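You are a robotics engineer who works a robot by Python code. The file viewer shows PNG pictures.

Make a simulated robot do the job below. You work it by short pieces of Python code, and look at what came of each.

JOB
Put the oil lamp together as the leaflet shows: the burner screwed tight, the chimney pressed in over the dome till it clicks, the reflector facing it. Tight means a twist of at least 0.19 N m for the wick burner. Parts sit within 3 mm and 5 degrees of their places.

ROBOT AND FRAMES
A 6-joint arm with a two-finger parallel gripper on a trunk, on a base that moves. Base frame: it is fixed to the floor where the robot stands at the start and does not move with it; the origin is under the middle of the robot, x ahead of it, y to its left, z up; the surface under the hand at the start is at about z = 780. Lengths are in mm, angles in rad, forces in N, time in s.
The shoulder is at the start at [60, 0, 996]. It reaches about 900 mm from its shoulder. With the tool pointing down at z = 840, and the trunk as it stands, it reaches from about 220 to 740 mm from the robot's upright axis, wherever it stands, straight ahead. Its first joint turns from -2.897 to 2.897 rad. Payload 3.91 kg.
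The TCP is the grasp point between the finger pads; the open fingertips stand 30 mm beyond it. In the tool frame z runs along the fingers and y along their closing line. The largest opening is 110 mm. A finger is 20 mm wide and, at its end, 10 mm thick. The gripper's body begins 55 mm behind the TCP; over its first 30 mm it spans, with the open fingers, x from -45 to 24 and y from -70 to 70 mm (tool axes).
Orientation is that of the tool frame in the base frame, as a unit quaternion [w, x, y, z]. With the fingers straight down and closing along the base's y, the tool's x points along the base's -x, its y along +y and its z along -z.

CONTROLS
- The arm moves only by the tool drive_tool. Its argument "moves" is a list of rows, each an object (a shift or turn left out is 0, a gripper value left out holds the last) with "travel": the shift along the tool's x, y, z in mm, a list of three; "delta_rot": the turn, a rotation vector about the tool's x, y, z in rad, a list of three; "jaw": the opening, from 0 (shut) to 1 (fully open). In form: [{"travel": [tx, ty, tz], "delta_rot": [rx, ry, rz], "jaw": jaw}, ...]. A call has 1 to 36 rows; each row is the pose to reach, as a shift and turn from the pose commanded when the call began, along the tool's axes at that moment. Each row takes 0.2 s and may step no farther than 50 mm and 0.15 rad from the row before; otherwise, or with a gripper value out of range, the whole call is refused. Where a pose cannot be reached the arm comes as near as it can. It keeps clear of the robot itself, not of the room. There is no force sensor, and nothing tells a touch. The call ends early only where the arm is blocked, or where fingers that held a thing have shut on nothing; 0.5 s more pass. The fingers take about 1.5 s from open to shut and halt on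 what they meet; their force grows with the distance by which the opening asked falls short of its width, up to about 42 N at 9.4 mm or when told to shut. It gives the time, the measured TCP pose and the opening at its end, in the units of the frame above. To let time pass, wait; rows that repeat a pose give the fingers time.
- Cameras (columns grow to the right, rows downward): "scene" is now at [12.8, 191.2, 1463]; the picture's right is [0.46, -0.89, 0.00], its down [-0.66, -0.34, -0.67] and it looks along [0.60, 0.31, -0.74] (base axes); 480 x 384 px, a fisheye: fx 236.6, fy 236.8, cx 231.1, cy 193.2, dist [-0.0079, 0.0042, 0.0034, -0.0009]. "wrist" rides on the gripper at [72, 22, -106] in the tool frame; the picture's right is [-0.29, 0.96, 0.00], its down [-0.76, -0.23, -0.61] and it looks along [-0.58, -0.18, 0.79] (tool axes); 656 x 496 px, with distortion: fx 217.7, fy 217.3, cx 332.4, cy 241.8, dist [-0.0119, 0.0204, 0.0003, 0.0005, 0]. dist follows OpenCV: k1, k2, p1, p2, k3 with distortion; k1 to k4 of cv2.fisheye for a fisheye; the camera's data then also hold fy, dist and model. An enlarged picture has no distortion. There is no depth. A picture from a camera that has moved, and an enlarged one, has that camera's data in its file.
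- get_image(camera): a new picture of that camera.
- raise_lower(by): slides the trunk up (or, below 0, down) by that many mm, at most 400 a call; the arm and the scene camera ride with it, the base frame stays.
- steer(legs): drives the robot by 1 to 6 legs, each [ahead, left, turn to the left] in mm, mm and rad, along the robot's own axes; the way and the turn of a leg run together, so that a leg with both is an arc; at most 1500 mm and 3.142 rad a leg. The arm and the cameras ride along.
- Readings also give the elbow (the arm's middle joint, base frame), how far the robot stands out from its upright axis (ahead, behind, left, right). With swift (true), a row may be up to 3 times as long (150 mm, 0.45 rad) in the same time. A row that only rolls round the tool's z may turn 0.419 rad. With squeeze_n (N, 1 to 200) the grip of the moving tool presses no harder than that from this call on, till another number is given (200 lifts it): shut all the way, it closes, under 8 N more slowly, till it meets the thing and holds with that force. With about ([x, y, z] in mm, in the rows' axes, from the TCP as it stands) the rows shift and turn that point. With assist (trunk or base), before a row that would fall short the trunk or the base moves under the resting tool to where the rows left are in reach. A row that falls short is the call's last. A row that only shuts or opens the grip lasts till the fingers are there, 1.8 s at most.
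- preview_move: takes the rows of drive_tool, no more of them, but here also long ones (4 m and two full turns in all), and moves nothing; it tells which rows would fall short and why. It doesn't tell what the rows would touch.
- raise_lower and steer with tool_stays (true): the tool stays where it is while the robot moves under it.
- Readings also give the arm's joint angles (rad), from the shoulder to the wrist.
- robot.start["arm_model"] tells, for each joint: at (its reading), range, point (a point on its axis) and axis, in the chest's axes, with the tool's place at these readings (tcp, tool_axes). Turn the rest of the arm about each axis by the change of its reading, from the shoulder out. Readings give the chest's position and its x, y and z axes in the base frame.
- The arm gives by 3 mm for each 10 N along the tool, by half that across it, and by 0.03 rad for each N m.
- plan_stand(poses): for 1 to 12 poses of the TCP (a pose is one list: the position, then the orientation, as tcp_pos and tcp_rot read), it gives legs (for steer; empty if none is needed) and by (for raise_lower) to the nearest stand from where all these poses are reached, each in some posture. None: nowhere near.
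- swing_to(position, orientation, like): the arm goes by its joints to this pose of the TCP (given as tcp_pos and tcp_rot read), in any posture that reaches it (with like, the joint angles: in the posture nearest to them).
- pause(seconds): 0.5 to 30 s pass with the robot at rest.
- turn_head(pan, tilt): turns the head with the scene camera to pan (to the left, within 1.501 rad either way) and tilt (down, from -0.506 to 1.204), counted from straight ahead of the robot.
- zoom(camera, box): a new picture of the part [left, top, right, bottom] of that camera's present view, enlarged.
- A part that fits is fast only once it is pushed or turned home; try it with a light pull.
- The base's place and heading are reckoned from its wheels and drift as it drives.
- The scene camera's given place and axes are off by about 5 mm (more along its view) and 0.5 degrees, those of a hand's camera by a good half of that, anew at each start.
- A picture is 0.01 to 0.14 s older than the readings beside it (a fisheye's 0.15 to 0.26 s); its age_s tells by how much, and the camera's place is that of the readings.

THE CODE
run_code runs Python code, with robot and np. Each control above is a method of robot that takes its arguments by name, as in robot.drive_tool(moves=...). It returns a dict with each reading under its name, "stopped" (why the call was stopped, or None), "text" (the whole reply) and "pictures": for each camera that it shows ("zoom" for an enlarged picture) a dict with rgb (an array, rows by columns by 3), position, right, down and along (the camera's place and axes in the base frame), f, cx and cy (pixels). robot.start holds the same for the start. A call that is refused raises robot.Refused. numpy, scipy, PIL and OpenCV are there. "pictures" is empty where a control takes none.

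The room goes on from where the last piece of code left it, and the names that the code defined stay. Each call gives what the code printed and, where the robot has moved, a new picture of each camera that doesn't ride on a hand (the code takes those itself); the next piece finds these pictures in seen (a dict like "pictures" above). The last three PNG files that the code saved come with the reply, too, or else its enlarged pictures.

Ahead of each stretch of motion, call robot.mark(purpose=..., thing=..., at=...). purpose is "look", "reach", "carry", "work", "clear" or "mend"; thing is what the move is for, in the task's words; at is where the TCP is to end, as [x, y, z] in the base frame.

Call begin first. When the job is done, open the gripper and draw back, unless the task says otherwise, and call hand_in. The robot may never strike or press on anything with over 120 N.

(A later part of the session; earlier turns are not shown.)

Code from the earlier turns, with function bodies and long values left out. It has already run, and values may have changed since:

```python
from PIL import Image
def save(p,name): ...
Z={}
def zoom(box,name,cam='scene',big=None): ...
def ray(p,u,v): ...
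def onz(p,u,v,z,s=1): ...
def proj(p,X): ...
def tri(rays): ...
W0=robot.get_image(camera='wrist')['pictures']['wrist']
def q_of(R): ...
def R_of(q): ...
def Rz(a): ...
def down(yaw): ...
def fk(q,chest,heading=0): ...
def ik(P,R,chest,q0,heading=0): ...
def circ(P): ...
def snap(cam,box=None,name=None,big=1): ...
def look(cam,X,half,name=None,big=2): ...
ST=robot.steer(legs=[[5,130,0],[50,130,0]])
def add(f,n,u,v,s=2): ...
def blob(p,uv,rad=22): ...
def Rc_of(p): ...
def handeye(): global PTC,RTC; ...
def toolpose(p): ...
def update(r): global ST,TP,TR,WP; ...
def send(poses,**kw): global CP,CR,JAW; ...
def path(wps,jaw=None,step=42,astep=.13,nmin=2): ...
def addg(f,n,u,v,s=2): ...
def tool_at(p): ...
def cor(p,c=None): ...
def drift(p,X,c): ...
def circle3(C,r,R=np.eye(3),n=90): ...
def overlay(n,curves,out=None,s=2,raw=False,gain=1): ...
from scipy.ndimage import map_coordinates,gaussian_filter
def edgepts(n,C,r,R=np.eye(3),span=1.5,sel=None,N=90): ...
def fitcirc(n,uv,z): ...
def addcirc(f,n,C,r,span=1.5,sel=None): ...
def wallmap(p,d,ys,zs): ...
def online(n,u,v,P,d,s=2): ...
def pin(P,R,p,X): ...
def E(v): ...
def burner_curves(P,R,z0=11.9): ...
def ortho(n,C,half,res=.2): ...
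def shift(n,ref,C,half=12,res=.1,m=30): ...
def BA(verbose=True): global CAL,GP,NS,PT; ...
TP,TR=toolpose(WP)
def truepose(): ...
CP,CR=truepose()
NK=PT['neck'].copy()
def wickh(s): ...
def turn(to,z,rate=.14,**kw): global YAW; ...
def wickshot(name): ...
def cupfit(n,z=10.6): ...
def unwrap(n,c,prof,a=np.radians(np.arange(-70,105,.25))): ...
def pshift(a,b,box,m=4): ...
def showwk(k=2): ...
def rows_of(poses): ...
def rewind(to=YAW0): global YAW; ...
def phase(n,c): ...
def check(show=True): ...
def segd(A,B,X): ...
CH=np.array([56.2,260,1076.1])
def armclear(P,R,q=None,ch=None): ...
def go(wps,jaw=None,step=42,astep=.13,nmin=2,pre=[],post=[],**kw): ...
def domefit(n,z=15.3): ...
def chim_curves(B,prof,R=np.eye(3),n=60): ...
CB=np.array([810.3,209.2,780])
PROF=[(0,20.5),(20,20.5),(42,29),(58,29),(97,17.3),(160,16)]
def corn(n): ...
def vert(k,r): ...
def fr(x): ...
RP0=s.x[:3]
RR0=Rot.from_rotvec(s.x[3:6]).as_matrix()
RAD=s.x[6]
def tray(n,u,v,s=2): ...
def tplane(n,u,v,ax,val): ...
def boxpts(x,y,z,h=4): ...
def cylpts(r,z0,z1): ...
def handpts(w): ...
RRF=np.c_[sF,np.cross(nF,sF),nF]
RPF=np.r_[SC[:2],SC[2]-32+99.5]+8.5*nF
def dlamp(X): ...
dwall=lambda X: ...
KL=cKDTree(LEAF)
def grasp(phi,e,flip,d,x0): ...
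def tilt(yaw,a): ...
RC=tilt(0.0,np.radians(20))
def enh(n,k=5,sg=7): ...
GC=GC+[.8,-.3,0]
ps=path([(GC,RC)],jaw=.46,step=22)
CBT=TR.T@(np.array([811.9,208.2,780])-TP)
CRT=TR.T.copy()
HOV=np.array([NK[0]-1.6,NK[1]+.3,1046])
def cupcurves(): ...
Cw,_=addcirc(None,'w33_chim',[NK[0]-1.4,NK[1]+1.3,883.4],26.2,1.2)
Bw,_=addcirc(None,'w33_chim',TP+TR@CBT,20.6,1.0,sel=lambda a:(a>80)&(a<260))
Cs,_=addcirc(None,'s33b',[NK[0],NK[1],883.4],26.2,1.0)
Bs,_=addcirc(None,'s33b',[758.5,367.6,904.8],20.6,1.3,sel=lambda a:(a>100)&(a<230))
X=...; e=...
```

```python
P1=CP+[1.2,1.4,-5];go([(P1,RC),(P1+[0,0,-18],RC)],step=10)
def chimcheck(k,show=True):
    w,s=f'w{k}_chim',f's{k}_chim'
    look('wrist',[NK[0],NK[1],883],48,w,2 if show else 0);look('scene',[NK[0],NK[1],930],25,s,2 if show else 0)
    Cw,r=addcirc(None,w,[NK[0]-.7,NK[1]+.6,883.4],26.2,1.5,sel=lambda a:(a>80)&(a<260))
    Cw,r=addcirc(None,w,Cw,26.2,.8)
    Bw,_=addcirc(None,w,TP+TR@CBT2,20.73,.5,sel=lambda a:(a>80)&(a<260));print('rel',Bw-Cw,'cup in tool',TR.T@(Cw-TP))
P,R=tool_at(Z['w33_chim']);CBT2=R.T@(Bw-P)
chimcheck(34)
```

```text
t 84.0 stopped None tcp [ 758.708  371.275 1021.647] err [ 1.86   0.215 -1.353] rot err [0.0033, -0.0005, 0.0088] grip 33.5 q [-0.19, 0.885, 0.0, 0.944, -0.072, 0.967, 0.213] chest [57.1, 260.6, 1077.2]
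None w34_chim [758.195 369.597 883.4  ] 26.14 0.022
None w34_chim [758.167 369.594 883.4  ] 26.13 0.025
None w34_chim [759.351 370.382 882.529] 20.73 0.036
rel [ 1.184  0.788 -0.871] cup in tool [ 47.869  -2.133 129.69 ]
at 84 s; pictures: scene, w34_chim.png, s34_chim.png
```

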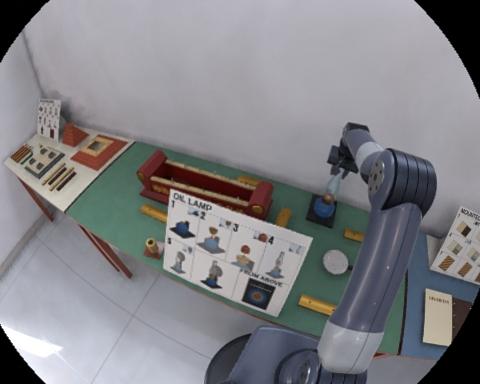

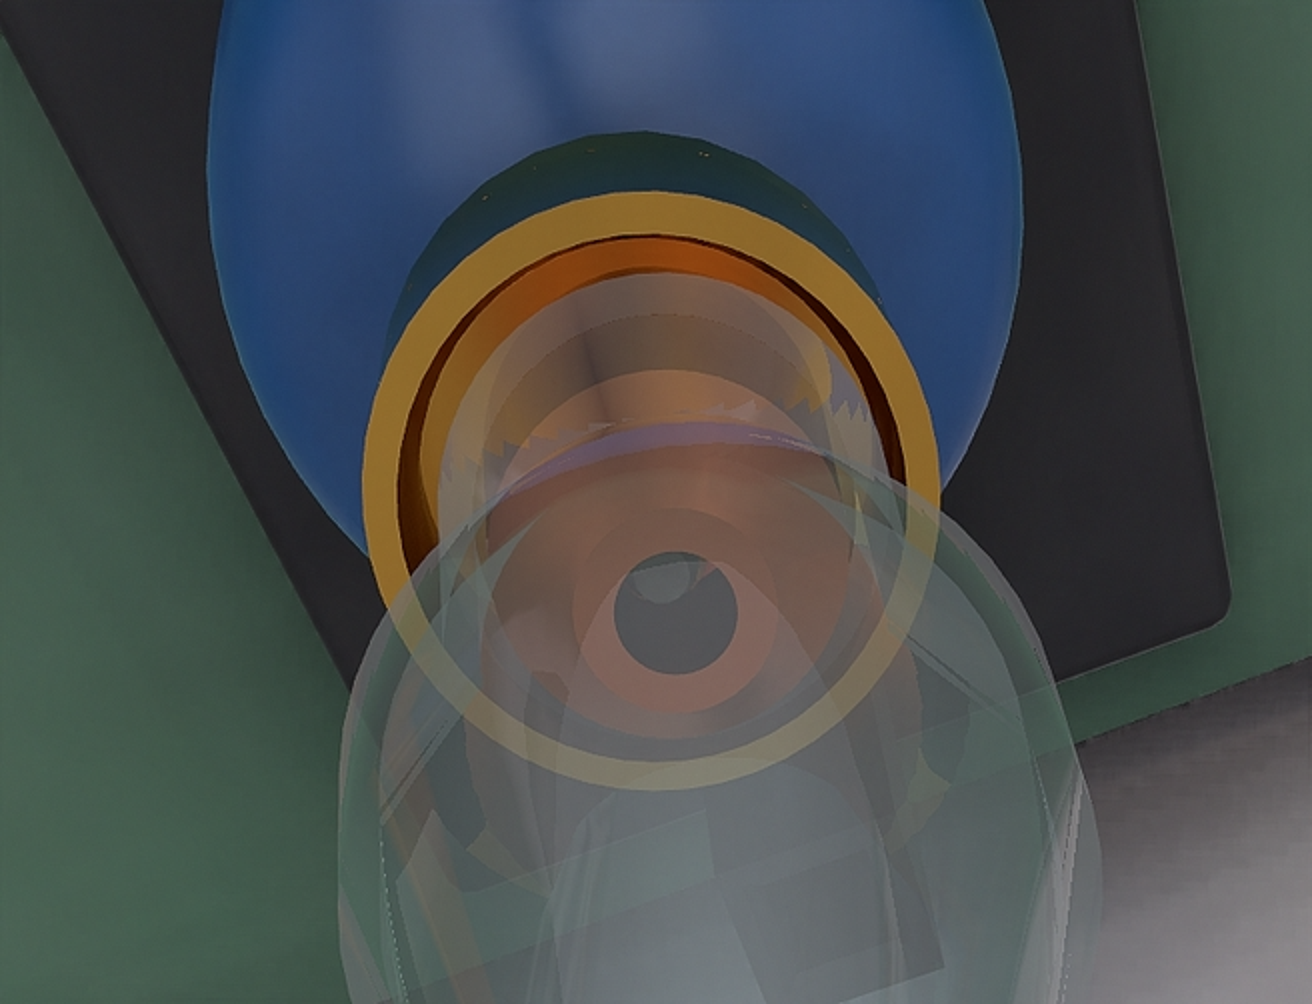

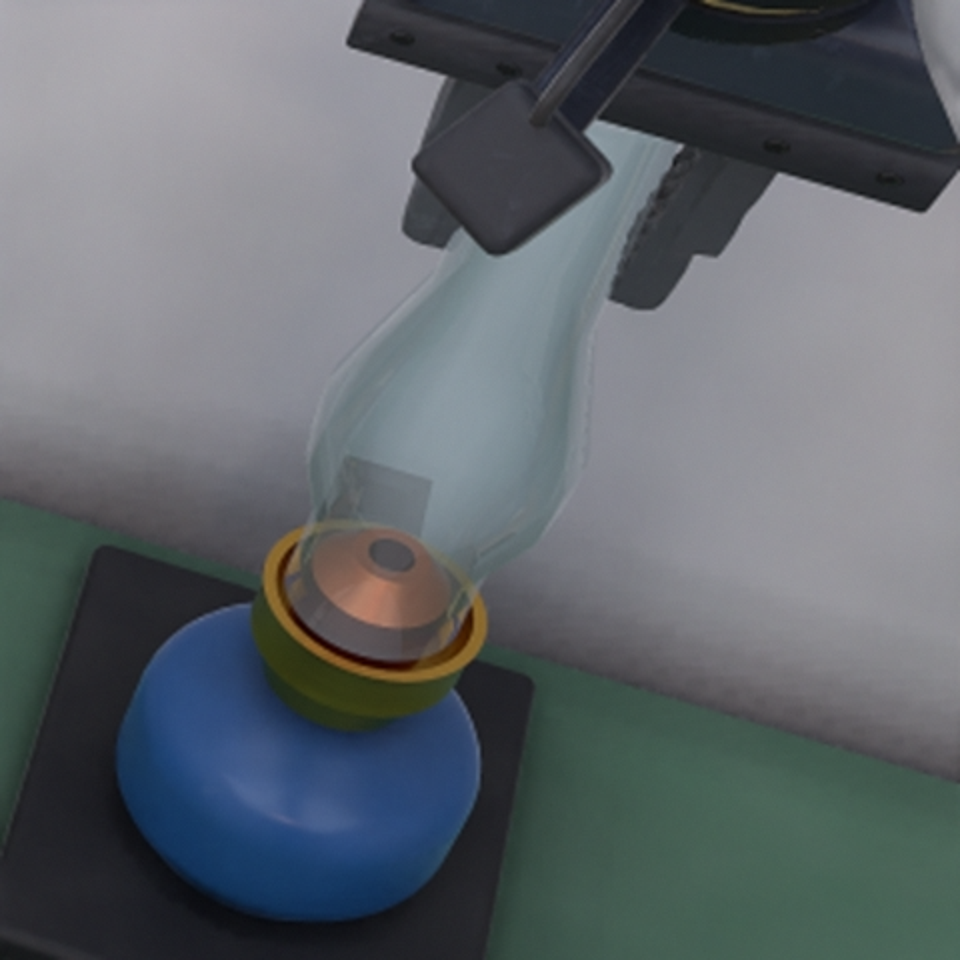

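```python
PM=CP+[-.5,-.7,0]
robot.mark(purpose='work',thing='chimney',at=(PM+[0,0,-12.5]).tolist())
send([(PM+[-.04*max(0,d-10),0,-d],RC,None) for d in (2,5,8,11,13.5,15.5,17,18.5)])
def depth(k,show=True):
    w,s=f'w{k}_chim',f's{k}_chim'
    look('wrist',[NK[0],NK[1],883],48,w,2 if show else 0);look('scene',[NK[0],NK[1],930],25,s,2 if show else 0)
    Cw,r=addcirc(None,w,[NK[0],NK[1],883.4],26.2,1.6);Cw,r=addcirc(None,w,Cw,26.2,.8)
    im=gaussian_filter(Z[w]['rgb'].astype(float),(.7,.7,0));p=cor(Z[w]);sc=[];ds=np.arange(-8,15,.25)
    for d in ds:
        f=lambda r:np.stack([map_coordinates(im[...,c],proj(p,circle3(Cw-[0,0,d],r,n=180)[45:125]).T[::-1],order=1) for c in range(3)],-1)
        sc.append(np.median((f(20.45)-f(21.0))[:,2]))
    print('foot below rim',ds[np.argmax(sc)],round(max(sc),1),'tcp over rim',TP-Cw,'r',r)
    return Cw
depth(35)
```

```text
t 85.9 stopped None tcp [ 756.059  368.569 1011.286] err [ 0.051 -1.791  6.786] rot err [0.0048, -0.0069, 0.0077] grip 33.5 q [-0.188, 0.894, 0.0, 0.967, -0.072, 0.929, 0.213] chest [55.1, 259.9, 1077.5]
None w35_chim [757.656 367.861 883.4  ] 26.33 0.013
None w35_chim [757.652 367.852 883.4  ] 26.33 0.027
foot below rim 6.0 43.0 tcp over rim [ -1.593   0.717 127.886] r 26.331417314195413
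at 86 s; pictures: scene, w35_chim.png, s35_chim.png
```

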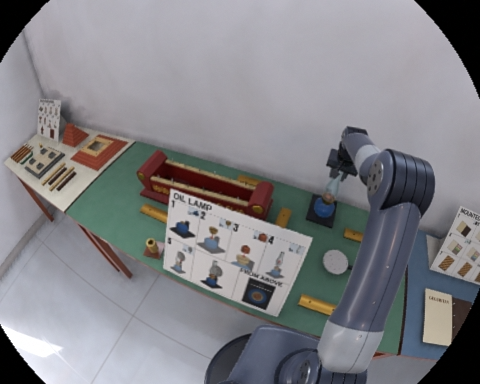

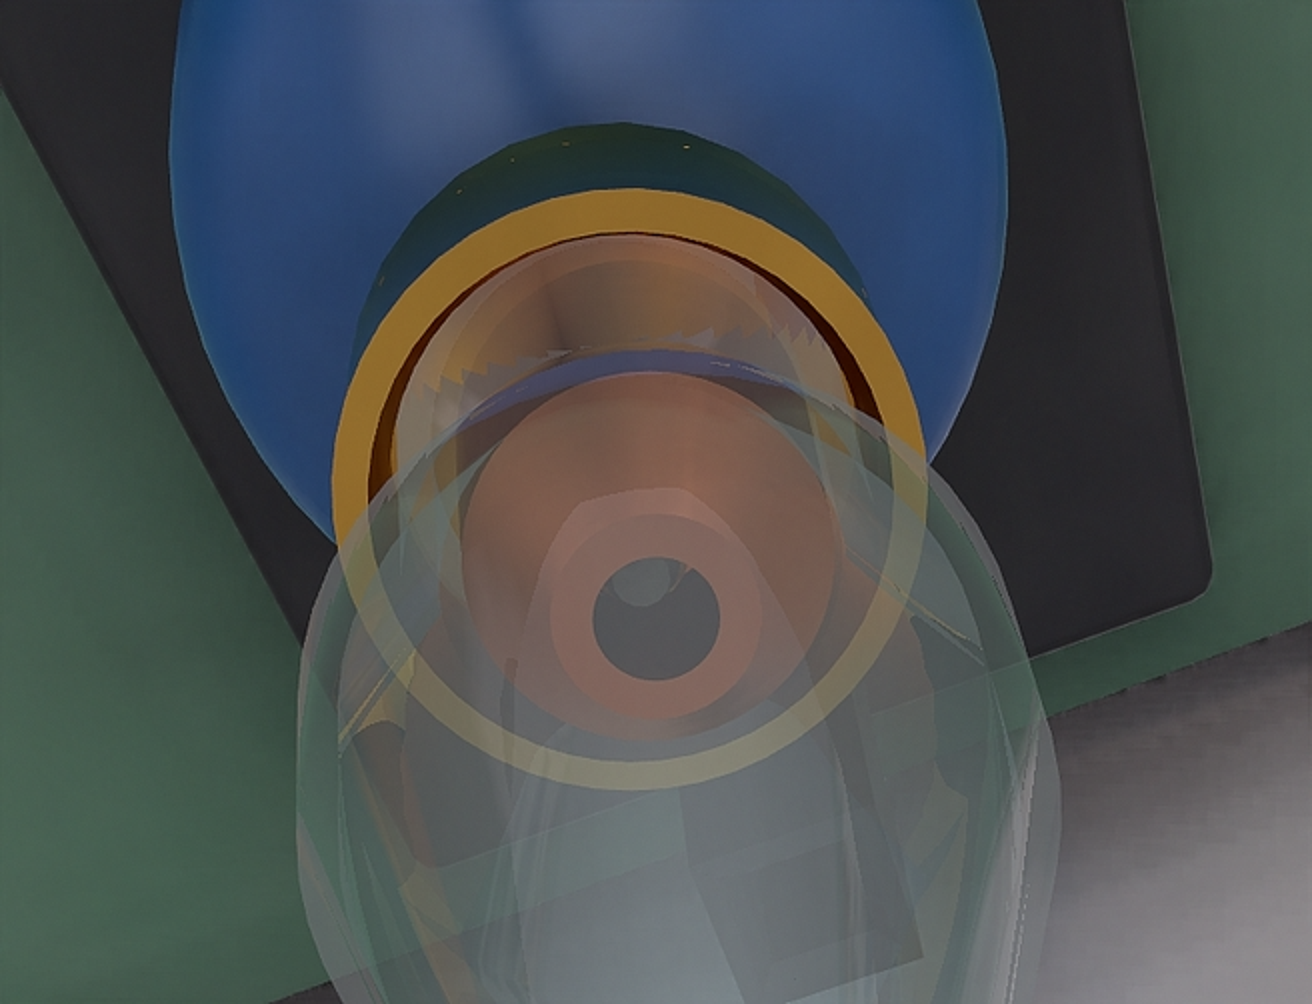

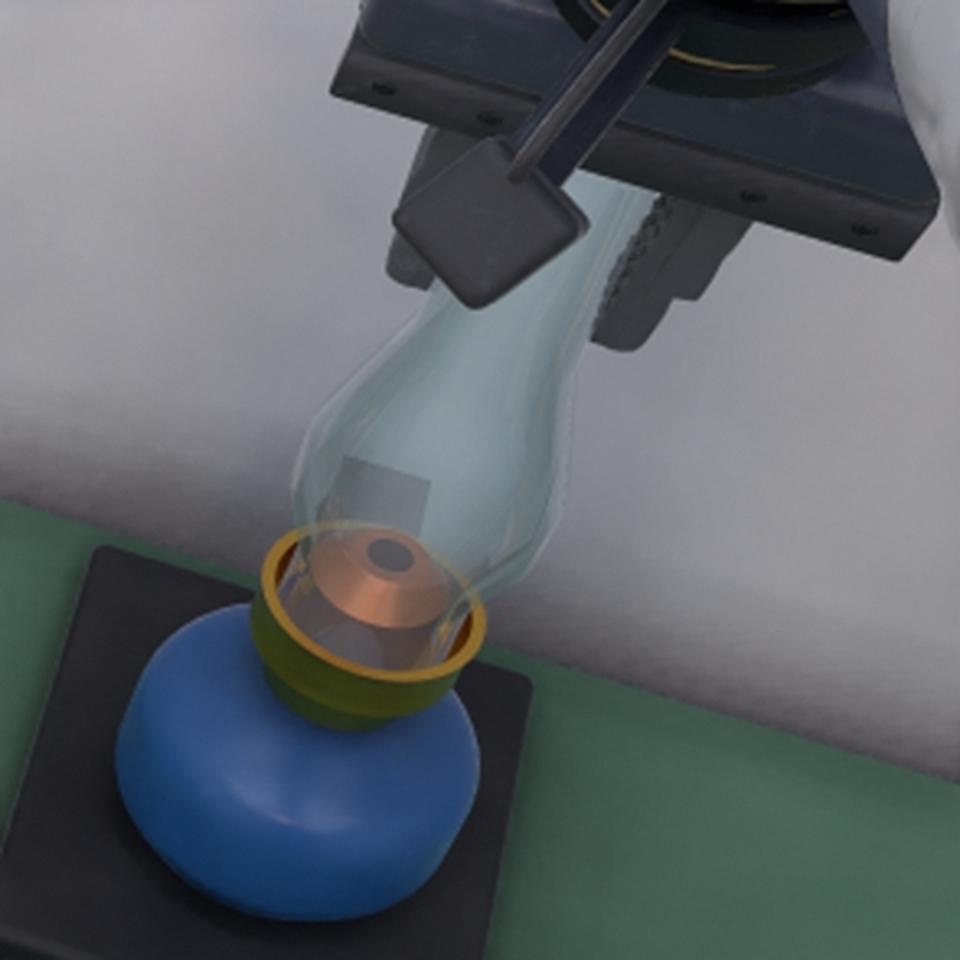

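```python
BOX=[247,45,373,141]
snap('wrist',BOX,'pushed',2)
send([(PM+[0,0,-d],RC,None) for d in (15,12,10.5,9.3)])
snap('wrist',BOX,'pulled',2)
depth(36,False)
im=Image.fromarray(Z['s36_chim']['rgb']);im.resize((960,960),Image.BICUBIC).save('s36.png')
print('bulge',pshift('s35_chim','s36_chim',(285,340,400,450),8),pshift('s35_chim','s36_chim',(500,480,580,600),8),'finger',pshift('s35_chim','s36_chim',(600,280,700,365),8),'font',pshift('s35_chim','s36_chim',(110,600,490,920),4))
```

```text
t 86.8 stopped None tcp [ 756.579  370.441 1009.962] err [ 0.232  0.081 -3.738] rot err [0.0051, -0.0, 0.0091] grip 33.5 q [-0.187, 0.894, 0.0, 0.965, -0.068, 0.937, 0.211] chest [57.4, 259.4, 1076.1]
None w36_chim [756.658 370.099 883.4  ] 26.12 0.037
None w36_chim [756.655 370.106 883.4  ] 26.12 0.027
foot below rim 6.0 48.3 tcp over rim [ -0.076   0.335 126.562] r 26.119557358491527
bulge (array([ 2.2, -0.8]), 0.991) (array([ 2.6, -1. ]), 0.992) finger (array([ 3.4, -0.6]), 0.998) font (array([ 1.2, -0.6]), 0.998)
at 87 s; pictures: scene, pushed.png, pulled.png, s36.png
```

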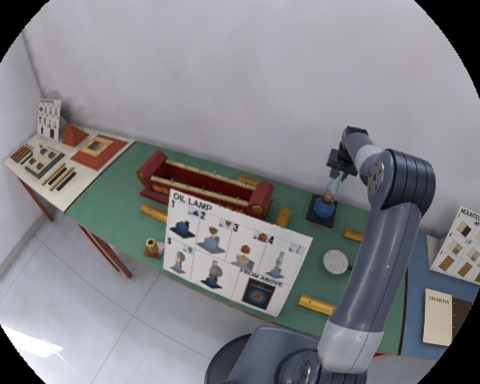

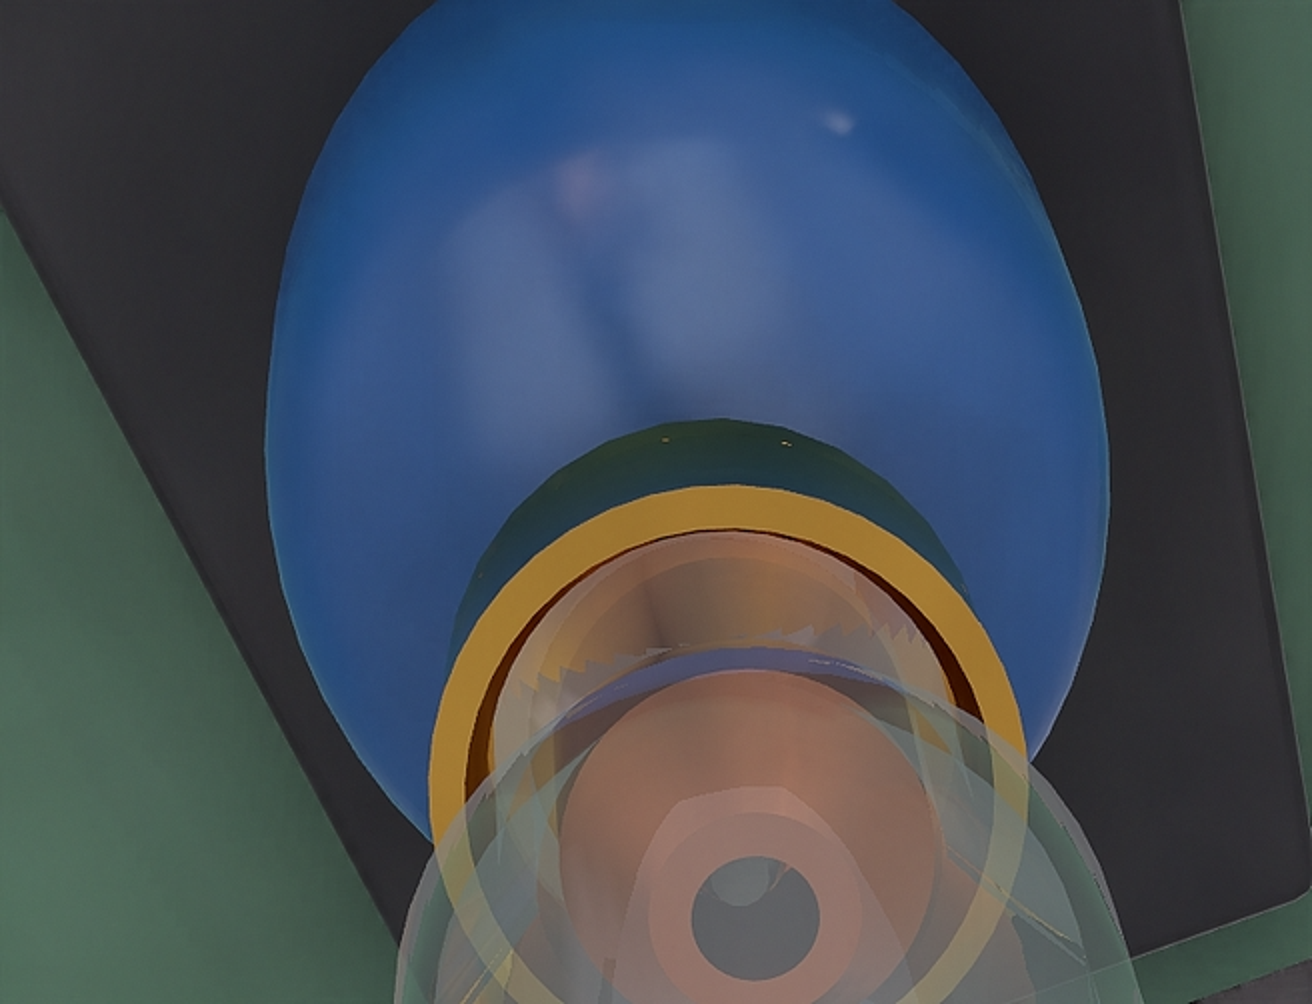

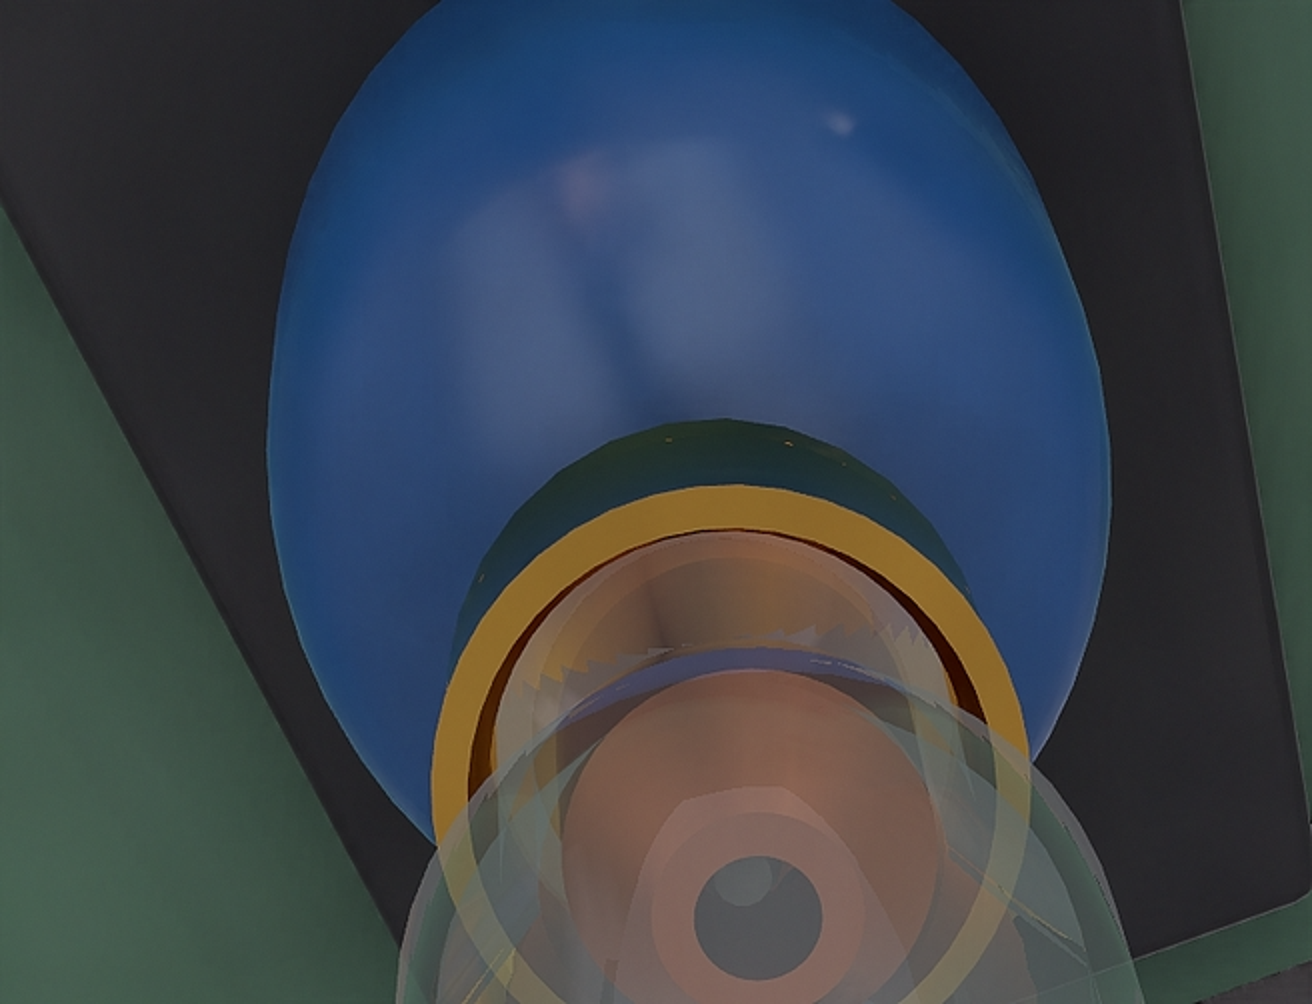

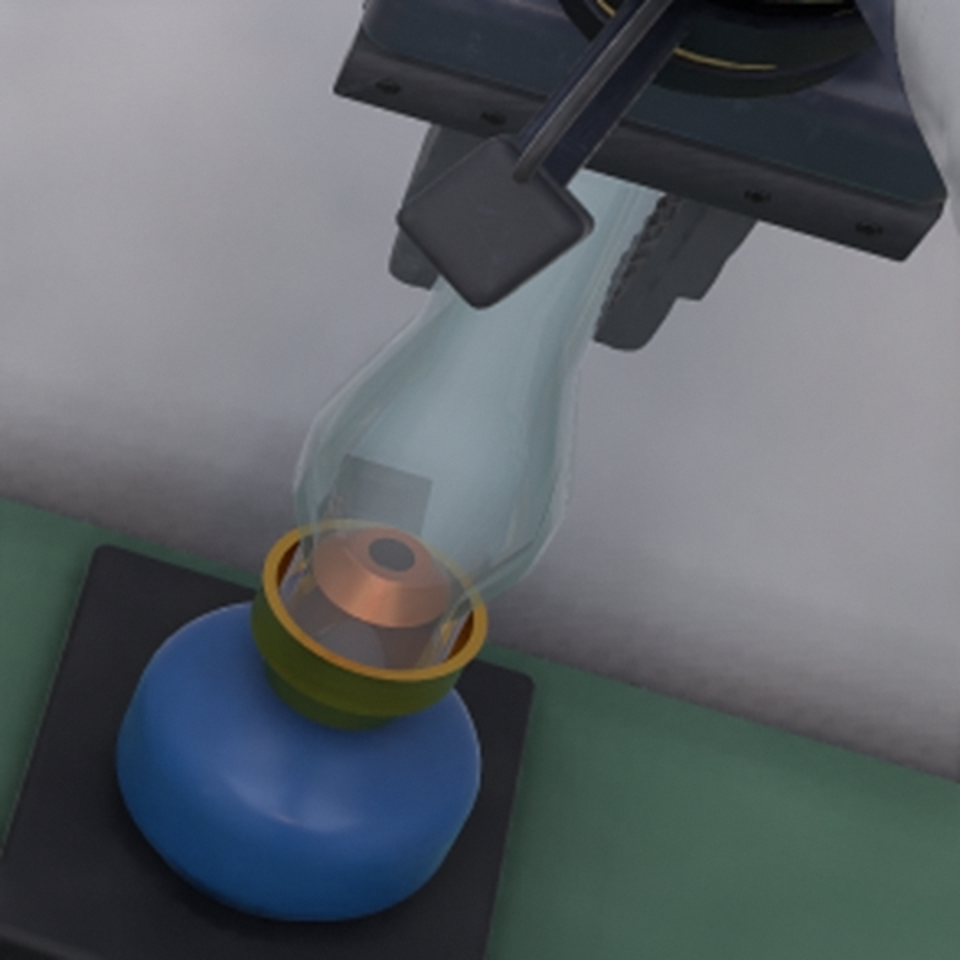

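```python
snap('wrist',[282,84,356,140],'foot',0)
Cw,r=addcirc(None,'foot',[756.65,370.1,883.4],26.12,.8)
overlay(enh('foot',4,4),[circle3(Cw-[0,0,11.5],17.6,n=50),circle3(Cw-[0,0,11.5],20.7,n=50)])
for lab,obs in dict(topNearR=[('s31_red',423,468,2),('w2',667,247,1.5)],topFarR=[('s31_red',530,215,2),('S0',648,416,3)],sideFar=[('s31_red',571,264,2),('S0',661,429,3)],base=[('s31_red',563,405,2),('S0',675,477,3)]).items():
    print(lab,tri([ray(corn(n),(u+.5)/s-.5,(v+.5)/s-.5) for n,u,v,s in obs]))
for z in (880,900,920): print(z,[onz(cor(Z['s31_red']),*uv,z,2) for uv in [(423,468),(530,215),(472,520),(571,264)]])
Z['W0']=dict(W0,cam='wrist',state=Z['s0_font']['state'])
print('boss',tri([ray(corn('s31_red'),378/2,530/2),ray(corn('w0_leaf'),878/1.5,721/1.5),ray(corn('w2'),651/1.5,248/1.5)]))
```

```text
None foot [756.667 370.113 883.4  ] 26.1 0.023
topNearR (array([528.164, 578.686, 978.298]), [np.float64(5.9801450574573956), np.float64(5.980145057457535)])
topFarR (array([671.317, 593.583, 932.013]), [np.float64(1.1464981650458135), np.float64(1.1464981650458503)])
sideFar (array([678.277, 579.023, 910.677]), [np.float64(0.658801756732298), np.float64(0.6588017567323473)])
base (array([717.27 , 580.869, 799.322]), [np.float64(1.2765690020060316), np.float64(1.27656900200583)])
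880 [array([603.044, 595.822, 880.   ]), array([724.427, 606.106, 880.   ]), array([590.626, 574.318, 880.   ]), array([708.843, 585.436, 880.   ])]
900 [array([586.881, 591.237, 900.   ]), array([704.588, 601.208, 900.   ]), array([574.84 , 570.383, 900.   ]), array([689.477, 581.165, 900.   ])]
920 [array([570.718, 586.651, 920.   ]), array([684.75 , 596.311, 920.   ]), array([559.053, 566.448, 920.   ]), array([670.11 , 576.894, 920.   ])]
boss (array([564.65 , 596.925, 893.44 ]), [np.float64(1.78482028884116), np.float64(0.19746657874030699), np.float64(1.6944987645283343)])
at 87 s; pictures: o_footE.png
```

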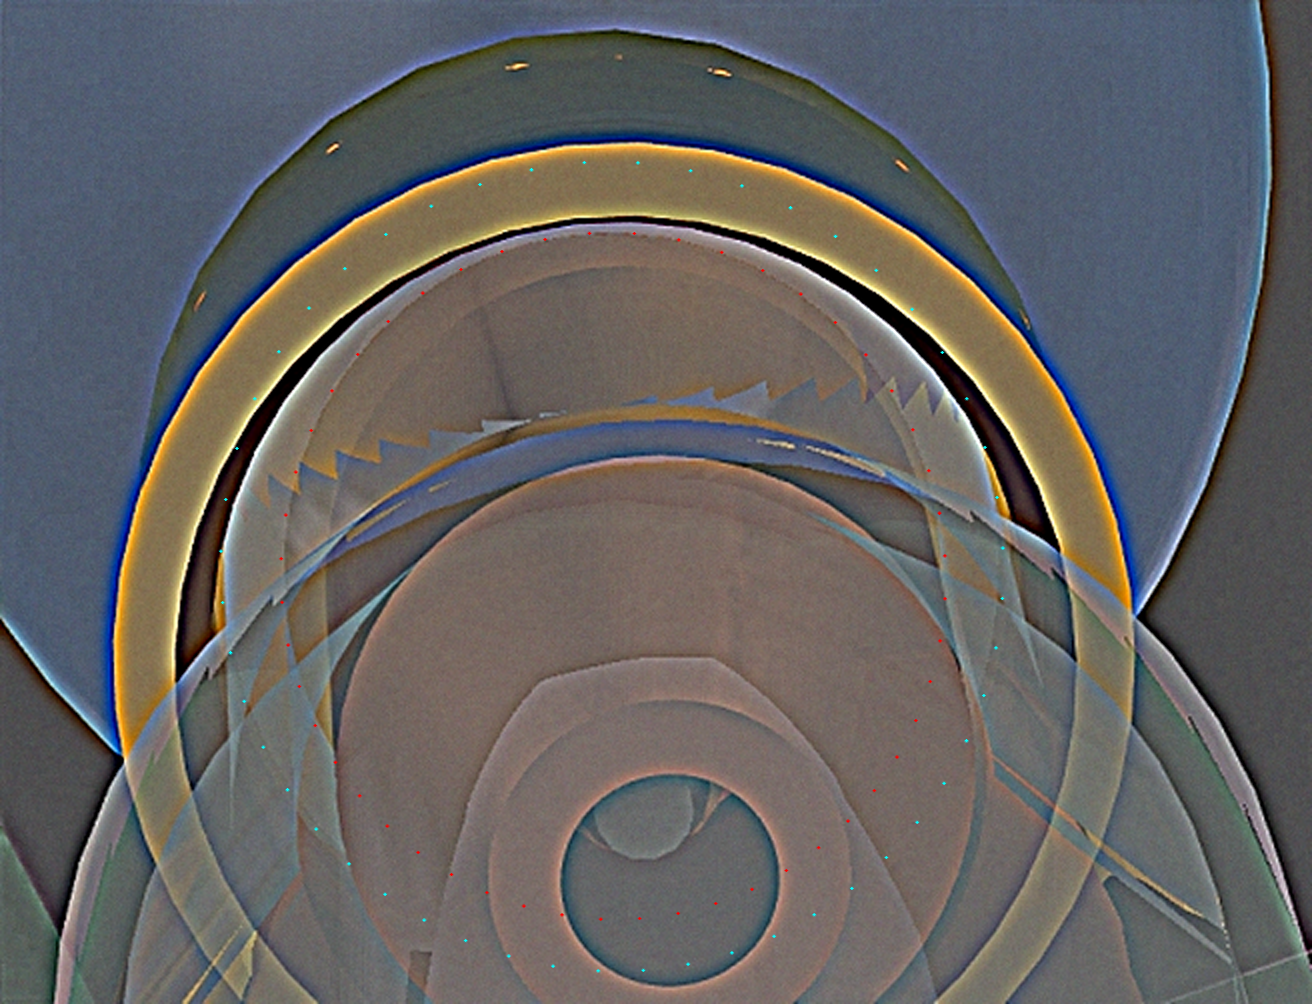

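```python
PHI,EL=-78.75,25
g,Rg=grasp(PHI,EL,1,27.3,1.0)
PK,RK=RP0+RR0@g,RR0@Rg;PF,RF=RPF+RRF@g,RRF@Rg
print('pick',PK,'\n',RK,'\nfinal',PF,'\n',RF)
for w in (99.6,105,110):
    X=handpts(w)@Rg.T+g;Y=X@RRF.T+RPF;A=X@RR0.T+RP0
    st=np.linalg.norm(np.maximum(np.abs(X-[50,0,-8.5])-[50,6,6],0),axis=1).min()
    print(w,'table',A[:,2].min()-780,'stem',st,'leaf',KL.query(A)[0].min(),'lamp',dlamp(Y).min(),'chimney',dlamp(Y[Y[:,2]>885]).min(),[round(dlamp(Y+[0,0,h]).min()) for h in (10,20,40,60)],'wall',dwall(Y).min())
RED=boxpts((562,680),(562,640),(780,912),8);RED=np.r_[RED,boxpts((562,678),(582,620),(912,933),8)]
def sols(P,R):
    out=[]
    for q5 in (-2.5,-1,0,1,2.5):
      for q6 in (-1,1):
        for q7 in (-2.5,0,2.5):
            q,e=ik(P,R,CH,[0,1,0,1.5,q5,q6,q7])
            if e<1 and not any(np.abs(q-o).max()<.05 for o in out): out.append(q)
    return out
for lab,P,R in (('pick',PK,RK),('pre',PK+[0,0,120],RK),('final',PF,RF),('hover',PF+[0,0,45],RF)):
    for q in sols(P,R):
        J=fk(q,CH)[2];print(lab,armclear(P,R,q),'elbow',J[3],'wrist',J[5],'red',round(segd(J[4],J[5],RED)),round(segd(J[5],P,RED)))
```

```text
pick [522.083 265.089 804.145] 
 [[ 0.419 -0.139  0.897]
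 [-0.064 -0.99  -0.123]
 [ 0.906 -0.006 -0.424]] 
final [800.492 395.869 931.56 ] 
 [[-0.889 -0.008  0.458]
 [-0.451  0.195 -0.871]
 [-0.082 -0.981 -0.177]]
99.6 table 2.0199267564587444 stem 1.357383147639335 leaf 72.10392996900302 lamp 7.469011857170244 chimney 18.513107042839433 [17, 19, 16, 17] wall 38.425064308064975
105 table 2.0039187602900483 stem 1.7518927461807805 leaf 72.10392996900302 lamp 4.820891600081495 chimney 18.353531037718977 [15, 19, 16, 17] wall 38.415676951474666
110 table 1.9890965416154813 stem 2.1678764391908785 leaf 72.10392996900302 lamp 2.368928399073411 chimney 18.20570475412062 [12, 19, 16, 17] wall 38.40698495463198
pre (array([-0.139,  0.815,  0.   ,  2.297, -2.861,  1.105, -0.003]), np.float64(0.0), 'upper', 283, 'fore', 124, 'hand', 114) elbow [ 357.817  292.997 1347.759] wrist [ 338.115  290.361 1010.992] red 366 300
final (array([-0.49 ,  1.561,  0.   ,  0.356, -1.402,  1.517,  0.426]), np.float64(0.0), 'upper', 64, 'fore', 36, 'hand', 299) elbow [ 436.717  430.431 1109.98 ] wrist [706.597 574.47  967.763] red 45 46
final (array([-0.49 ,  1.561,  0.   ,  0.357,  1.74 , -1.517, -2.715]), np.float64(0.0), 'upper', 65, 'fore', 36, 'hand', 299) elbow [ 436.692  430.442 1110.162] wrist [706.545 574.424 967.853] red 45 46
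hover (array([-0.49 ,  1.467,  0.   ,  0.416, -1.4  ,  1.523,  0.391]), np.float64(0.0), 'upper', 97, 'fore', 67, 'hand', 291) elbow [ 432.482  428.165 1144.153] wrist [ 706.598  574.47  1012.765] red 85 85
hover (array([-0.49 ,  1.466,  0.   ,  0.417,  1.742, -1.523, -2.75 ]), np.float64(0.0), 'upper', 97, 'fore', 67, 'hand', 291) elbow [ 432.445  428.17  1144.316] wrist [ 706.543  574.424 1012.851] red 85 85
at 87 s; pictures: none, as the robot has not moved
```

```python
def sols(P,R,ch):
    out=[]
    for q5,q6,q7 in ((-2.5,1,0),(2.5,1,0),(.3,-1,2.7),(-.3,-1,-2.7),(.3,-1,-2.7),(-.3,-1,2.7),(-1.4,1.5,.4),(1.7,-1.5,-2.7)):
        q,e=ik(P,R,ch,[0,1,0,1.5,q5,q6,q7])
        if e<1 and not any(np.abs(q-o).max()<.05 for o in out): out.append(q)
    return out
for y in (180,220,340,400,460,520):
  for zc in (1076,):
    ch=np.array([56-.058*(y-260),y,zc]);print('--',ch)
    for lab,P,R in (('pick',PK,RK),('pre',PK+[0,0,100],RK),('final',PF,RF)):
        for q in sols(P,R,ch):
            J=fk(q,ch)[2];print(lab,*armclear(P,R,q,ch),'elbow',np.round(J[3]),'red',round(segd(J[4],J[5],RED)))
for zc in (1110,1150):
  for y in (220,260,320):
    ch=np.array([56-.058*(y-260),y,zc]);print('--',ch)
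    for lab,P,R in (('pick',PK,RK),('final',PF,RF)):
        for q in sols(P,R,ch):
            J=fk(q,ch)[2];print(lab,*armclear(P,R,q,ch),'elbow',np.round(J[3]),'red',round(segd(J[4],J[5],RED)))
```

```text
-- [  60.64  180.   1076.  ]
pick [-0.472  1.263  0.     2.07  -2.573  1.293  0.119] 0.0 upper 181 fore 103 hand 104 elbow [ 421.  333. 1215.] red 343
pre [-0.472  0.894  0.     2.22  -2.525  1.11  -0.012] 0.0 upper 287 fore 119 hand 113 elbow [ 356.  299. 1328.] red 361
-- [  58.32  220.   1076.  ]
pick [-0.312  1.277  0.     2.103 -2.727  1.35   0.111] 0.0 upper 176 fore 103 hand 104 elbow [ 441.  324. 1210.] red 341
pre [-0.313  0.898  0.     2.258 -2.695  1.146  0.012] 0.0 upper 275 fore 119 hand 113 elbow [ 371.  301. 1327.] red 361
final [-0.543  1.679  0.     0.103 -1.385  1.591  0.301] 0.0 upper 24 fore 10 hand 299 elbow [ 431.  408. 1067.] red 44
final [-0.543  1.678  0.     0.105  1.756 -1.591 -2.84 ] 0.0 upper 24 fore 10 hand 299 elbow [ 431.  408. 1067.] red 44
-- [  51.36  340.   1076.  ]
final [-0.376  1.446  0.     0.612 -1.463  1.394  0.551] 0.0 upper 101 fore 74 hand 299 elbow [ 443.  470. 1151.] red 45
final [-0.376  1.446  0.     0.613  1.679 -1.394 -2.59 ] 0.0 upper 101 fore 74 hand 299 elbow [ 443.  470. 1152.] red 45
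-- [  47.88  400.   1076.  ]
pick [ 0.442  1.253  0.     2.043  2.854  1.281 -0.043] 0.0 upper 198 fore 104 hand 104 elbow [ 412.  255. 1218.] red 351
pre [0.441 0.891 0.    2.189 2.828 1.075 0.027] 0.0 upper 262 fore 119 hand 113 elbow [ 346.  286. 1328.] red 361
final [-0.285  1.397  0.     0.724 -1.521  1.309  0.609] 0.0 upper 114 fore 89 hand 299 elbow [ 447.  498. 1169.] red 46
final [-0.285  1.397  0.     0.725  1.621 -1.309 -2.532] 0.0 upper 114 fore 89 hand 299 elbow [ 447.  498. 1169.] red 46
-- [  44.4  460.  1076. ]
pick [ 0.625  1.232  0.     1.953  2.662  1.172 -0.017] 0.0 upper 207 fore 104 hand 104 elbow [ 374.  264. 1225.] red 352
pre [0.625 0.894 0.    2.089 2.61  0.994 0.095] 0.0 upper 269 fore 119 hand 113 elbow [ 319.  304. 1328.] red 361
final [-0.189  1.368  0.     0.791 -1.584  1.228  0.647] 0.0 upper 121 fore 98 hand 299 elbow [ 448.  525. 1179.] red 46
final [-0.189  1.368  0.     0.792  1.558 -1.228 -2.494] 0.0 upper 121 fore 98 hand 299 elbow [ 448.  525. 1179.] red 46
-- [  40.92  520.   1076.  ]
pick [0.767 1.223 0.    1.836 2.486 1.067 0.061] 0.0 upper 215 fore 104 hand 104 elbow [ 340.  289. 1228.] red 352
pre [0.767 0.911 0.    1.961 2.408 0.923 0.204] 0.0 upper 276 fore 119 hand 113 elbow [ 294.  332. 1323.] red 361
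pre [ 0.767  0.911  0.     1.961 -0.733 -0.923 -2.937] 0.0 upper 277 fore 119 hand 112 elbow [ 294.  332. 1323.] red 361
final [-0.091  1.355  0.     0.821 -1.647  1.148  0.669] 0.0 upper 125 fore 102 hand 299 elbow [ 448.  551. 1183.] red 46
final [-0.091  1.355  0.     0.821  1.494 -1.148 -2.472] 0.0 upper 125 fore 102 hand 299 elbow [ 448.  551. 1184.] red 46
-- [  58.32  220.   1110.  ]
pick [-0.312  1.389  0.     2.032 -2.73   1.387  0.128] 0.0 upper 173 fore 102 hand 104 elbow [ 453.  327. 1206.] red 338
-- [  56.  260. 1110.]
final [-0.49   1.646  0.     0.281 -1.402  1.515  0.435] 0.0 upper 69 fore 39 hand 299 elbow [ 438.  431. 1113.] red 45
final [-0.49   1.646  0.     0.282  1.739 -1.515 -2.706] 0.0 upper 69 fore 39 hand 299 elbow [ 438.  431. 1113.] red 45
-- [  52.52  320.   1110.  ]
final [-0.406  1.544  0.     0.509 -1.449  1.42   0.55 ] 0.0 upper 103 fore 74 hand 299 elbow [ 446.  462. 1150.] red 45
final [-0.406  1.544  0.     0.51   1.693 -1.42  -2.592] 0.0 upper 103 fore 74 hand 299 elbow [ 446.  462. 1150.] red 45
-- [  58.32  220.   1150.  ]
pick [-0.312  1.511  0.     1.939 -2.732  1.413  0.139] 0.0 upper 173 fore 101 hand 104 elbow [ 462.  330. 1202.] red 335
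pick [-0.312  1.51   0.     1.939  0.41  -1.413 -3.002] 0.1 upper 173 fore 101 hand 104 elbow [ 462.  330. 1202.] red 335
-- [  56.  260. 1150.]
final [-0.49   1.771  0.     0.139 -1.401  1.518  0.418] 0.0 upper 65 fore 34 hand 299 elbow [ 436.  430. 1108.] red 45
final [-0.49   1.77   0.     0.141  1.74  -1.518 -2.723] 0.0 upper 65 fore 34 hand 299 elbow [ 436.  430. 1108.] red 45
-- [  52.52  320.   1150.  ]
final [-0.406  1.645  0.     0.42  -1.45   1.419  0.561] 0.0 upper 109 fore 77 hand 299 elbow [ 448.  463. 1153.] red 45
final [-0.406  1.644  0.     0.421  1.691 -1.419 -2.58 ] 0.0 upper 109 fore 77 hand 299 elbow [ 448.  463. 1154.] red 46
at 87 s; pictures: none, as the robot has not moved
```

```python
UP=CP-RC@[0,0,85]
robot.mark(purpose='clear',thing='chimney',at=UP.tolist())
send([(CP,CR,.55)]+path([(UP,RC)],jaw=.55,step=30))
look('scene',[NK[0],NK[1],945],30,'s37_lamp',0)
overlay('s37_lamp',chim_curves([NK[0],NK[1],871.6],PROF))
robot.mark(purpose='reach',thing='reflector',at=PK.tolist())
c0=np.array(ST['chest position']);r=robot.steer(legs=[[0,-45,0]]);update(r);print(r['text'])
CH=np.array(ST['chest position']);CP=CP+(CH-c0)*[1,1,0];print(TP-CP)
look('scene',RP0+[0,-20,0],26,'s38_refl',0)
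def refl_curves(P,R): 
    V=np.array([vert(k,RAD) for k in range(16)])
    S=np.array([[x,y,z] for x in np.arange(52,98,3.) for y in (-6,6) for z in (-2.5,-14.5)])
    return [V@R.T+P,S@R.T+P]
overlay('s38_refl',refl_curves(RP0,RR0))
```

```text
t 88.9 stopped None tcp [ 725.862  370.361 1092.559] err [-1.414  0.001 -1.015] rot err [0.0041, 0.0002, 0.009] grip 60.5 q [-0.197, 0.737, 0.0, 0.983, -0.066, 1.079, 0.211] chest [57.1, 259.4, 1076.3]
t: 89.9
tcp_pos: [726.3, 323.8, 1092.9]
tcp_rot: [0.174, -0.004, 0.985, 0.003]
grip_width: 60.5
joint angles: [-0.197, 0.738, 0.0, 0.983, -0.066, 1.079, 0.211]
elbow: [336.3, 256.5, 1366.6]
trunk travel left (down, up): [-516.0, 74.0]
robot x, y, heading: [53.2, 215.2, 0.003]
stands out: [693.0, 296.0, 296.0, 296.0]
chest position: [57.3, 216.3, 1075.9]
chest axes: [[1.0, -0.0009, -0.001], [0.0009, 1.0, -0.0013], [0.001, 0.0013, 1.0]]
head pan, tilt: [0.476, 0.831]
[-0.159 -2.93  -0.296]
at 90 s; pictures: scene, o_s37_lamp.png, o_s38_refl.png
```

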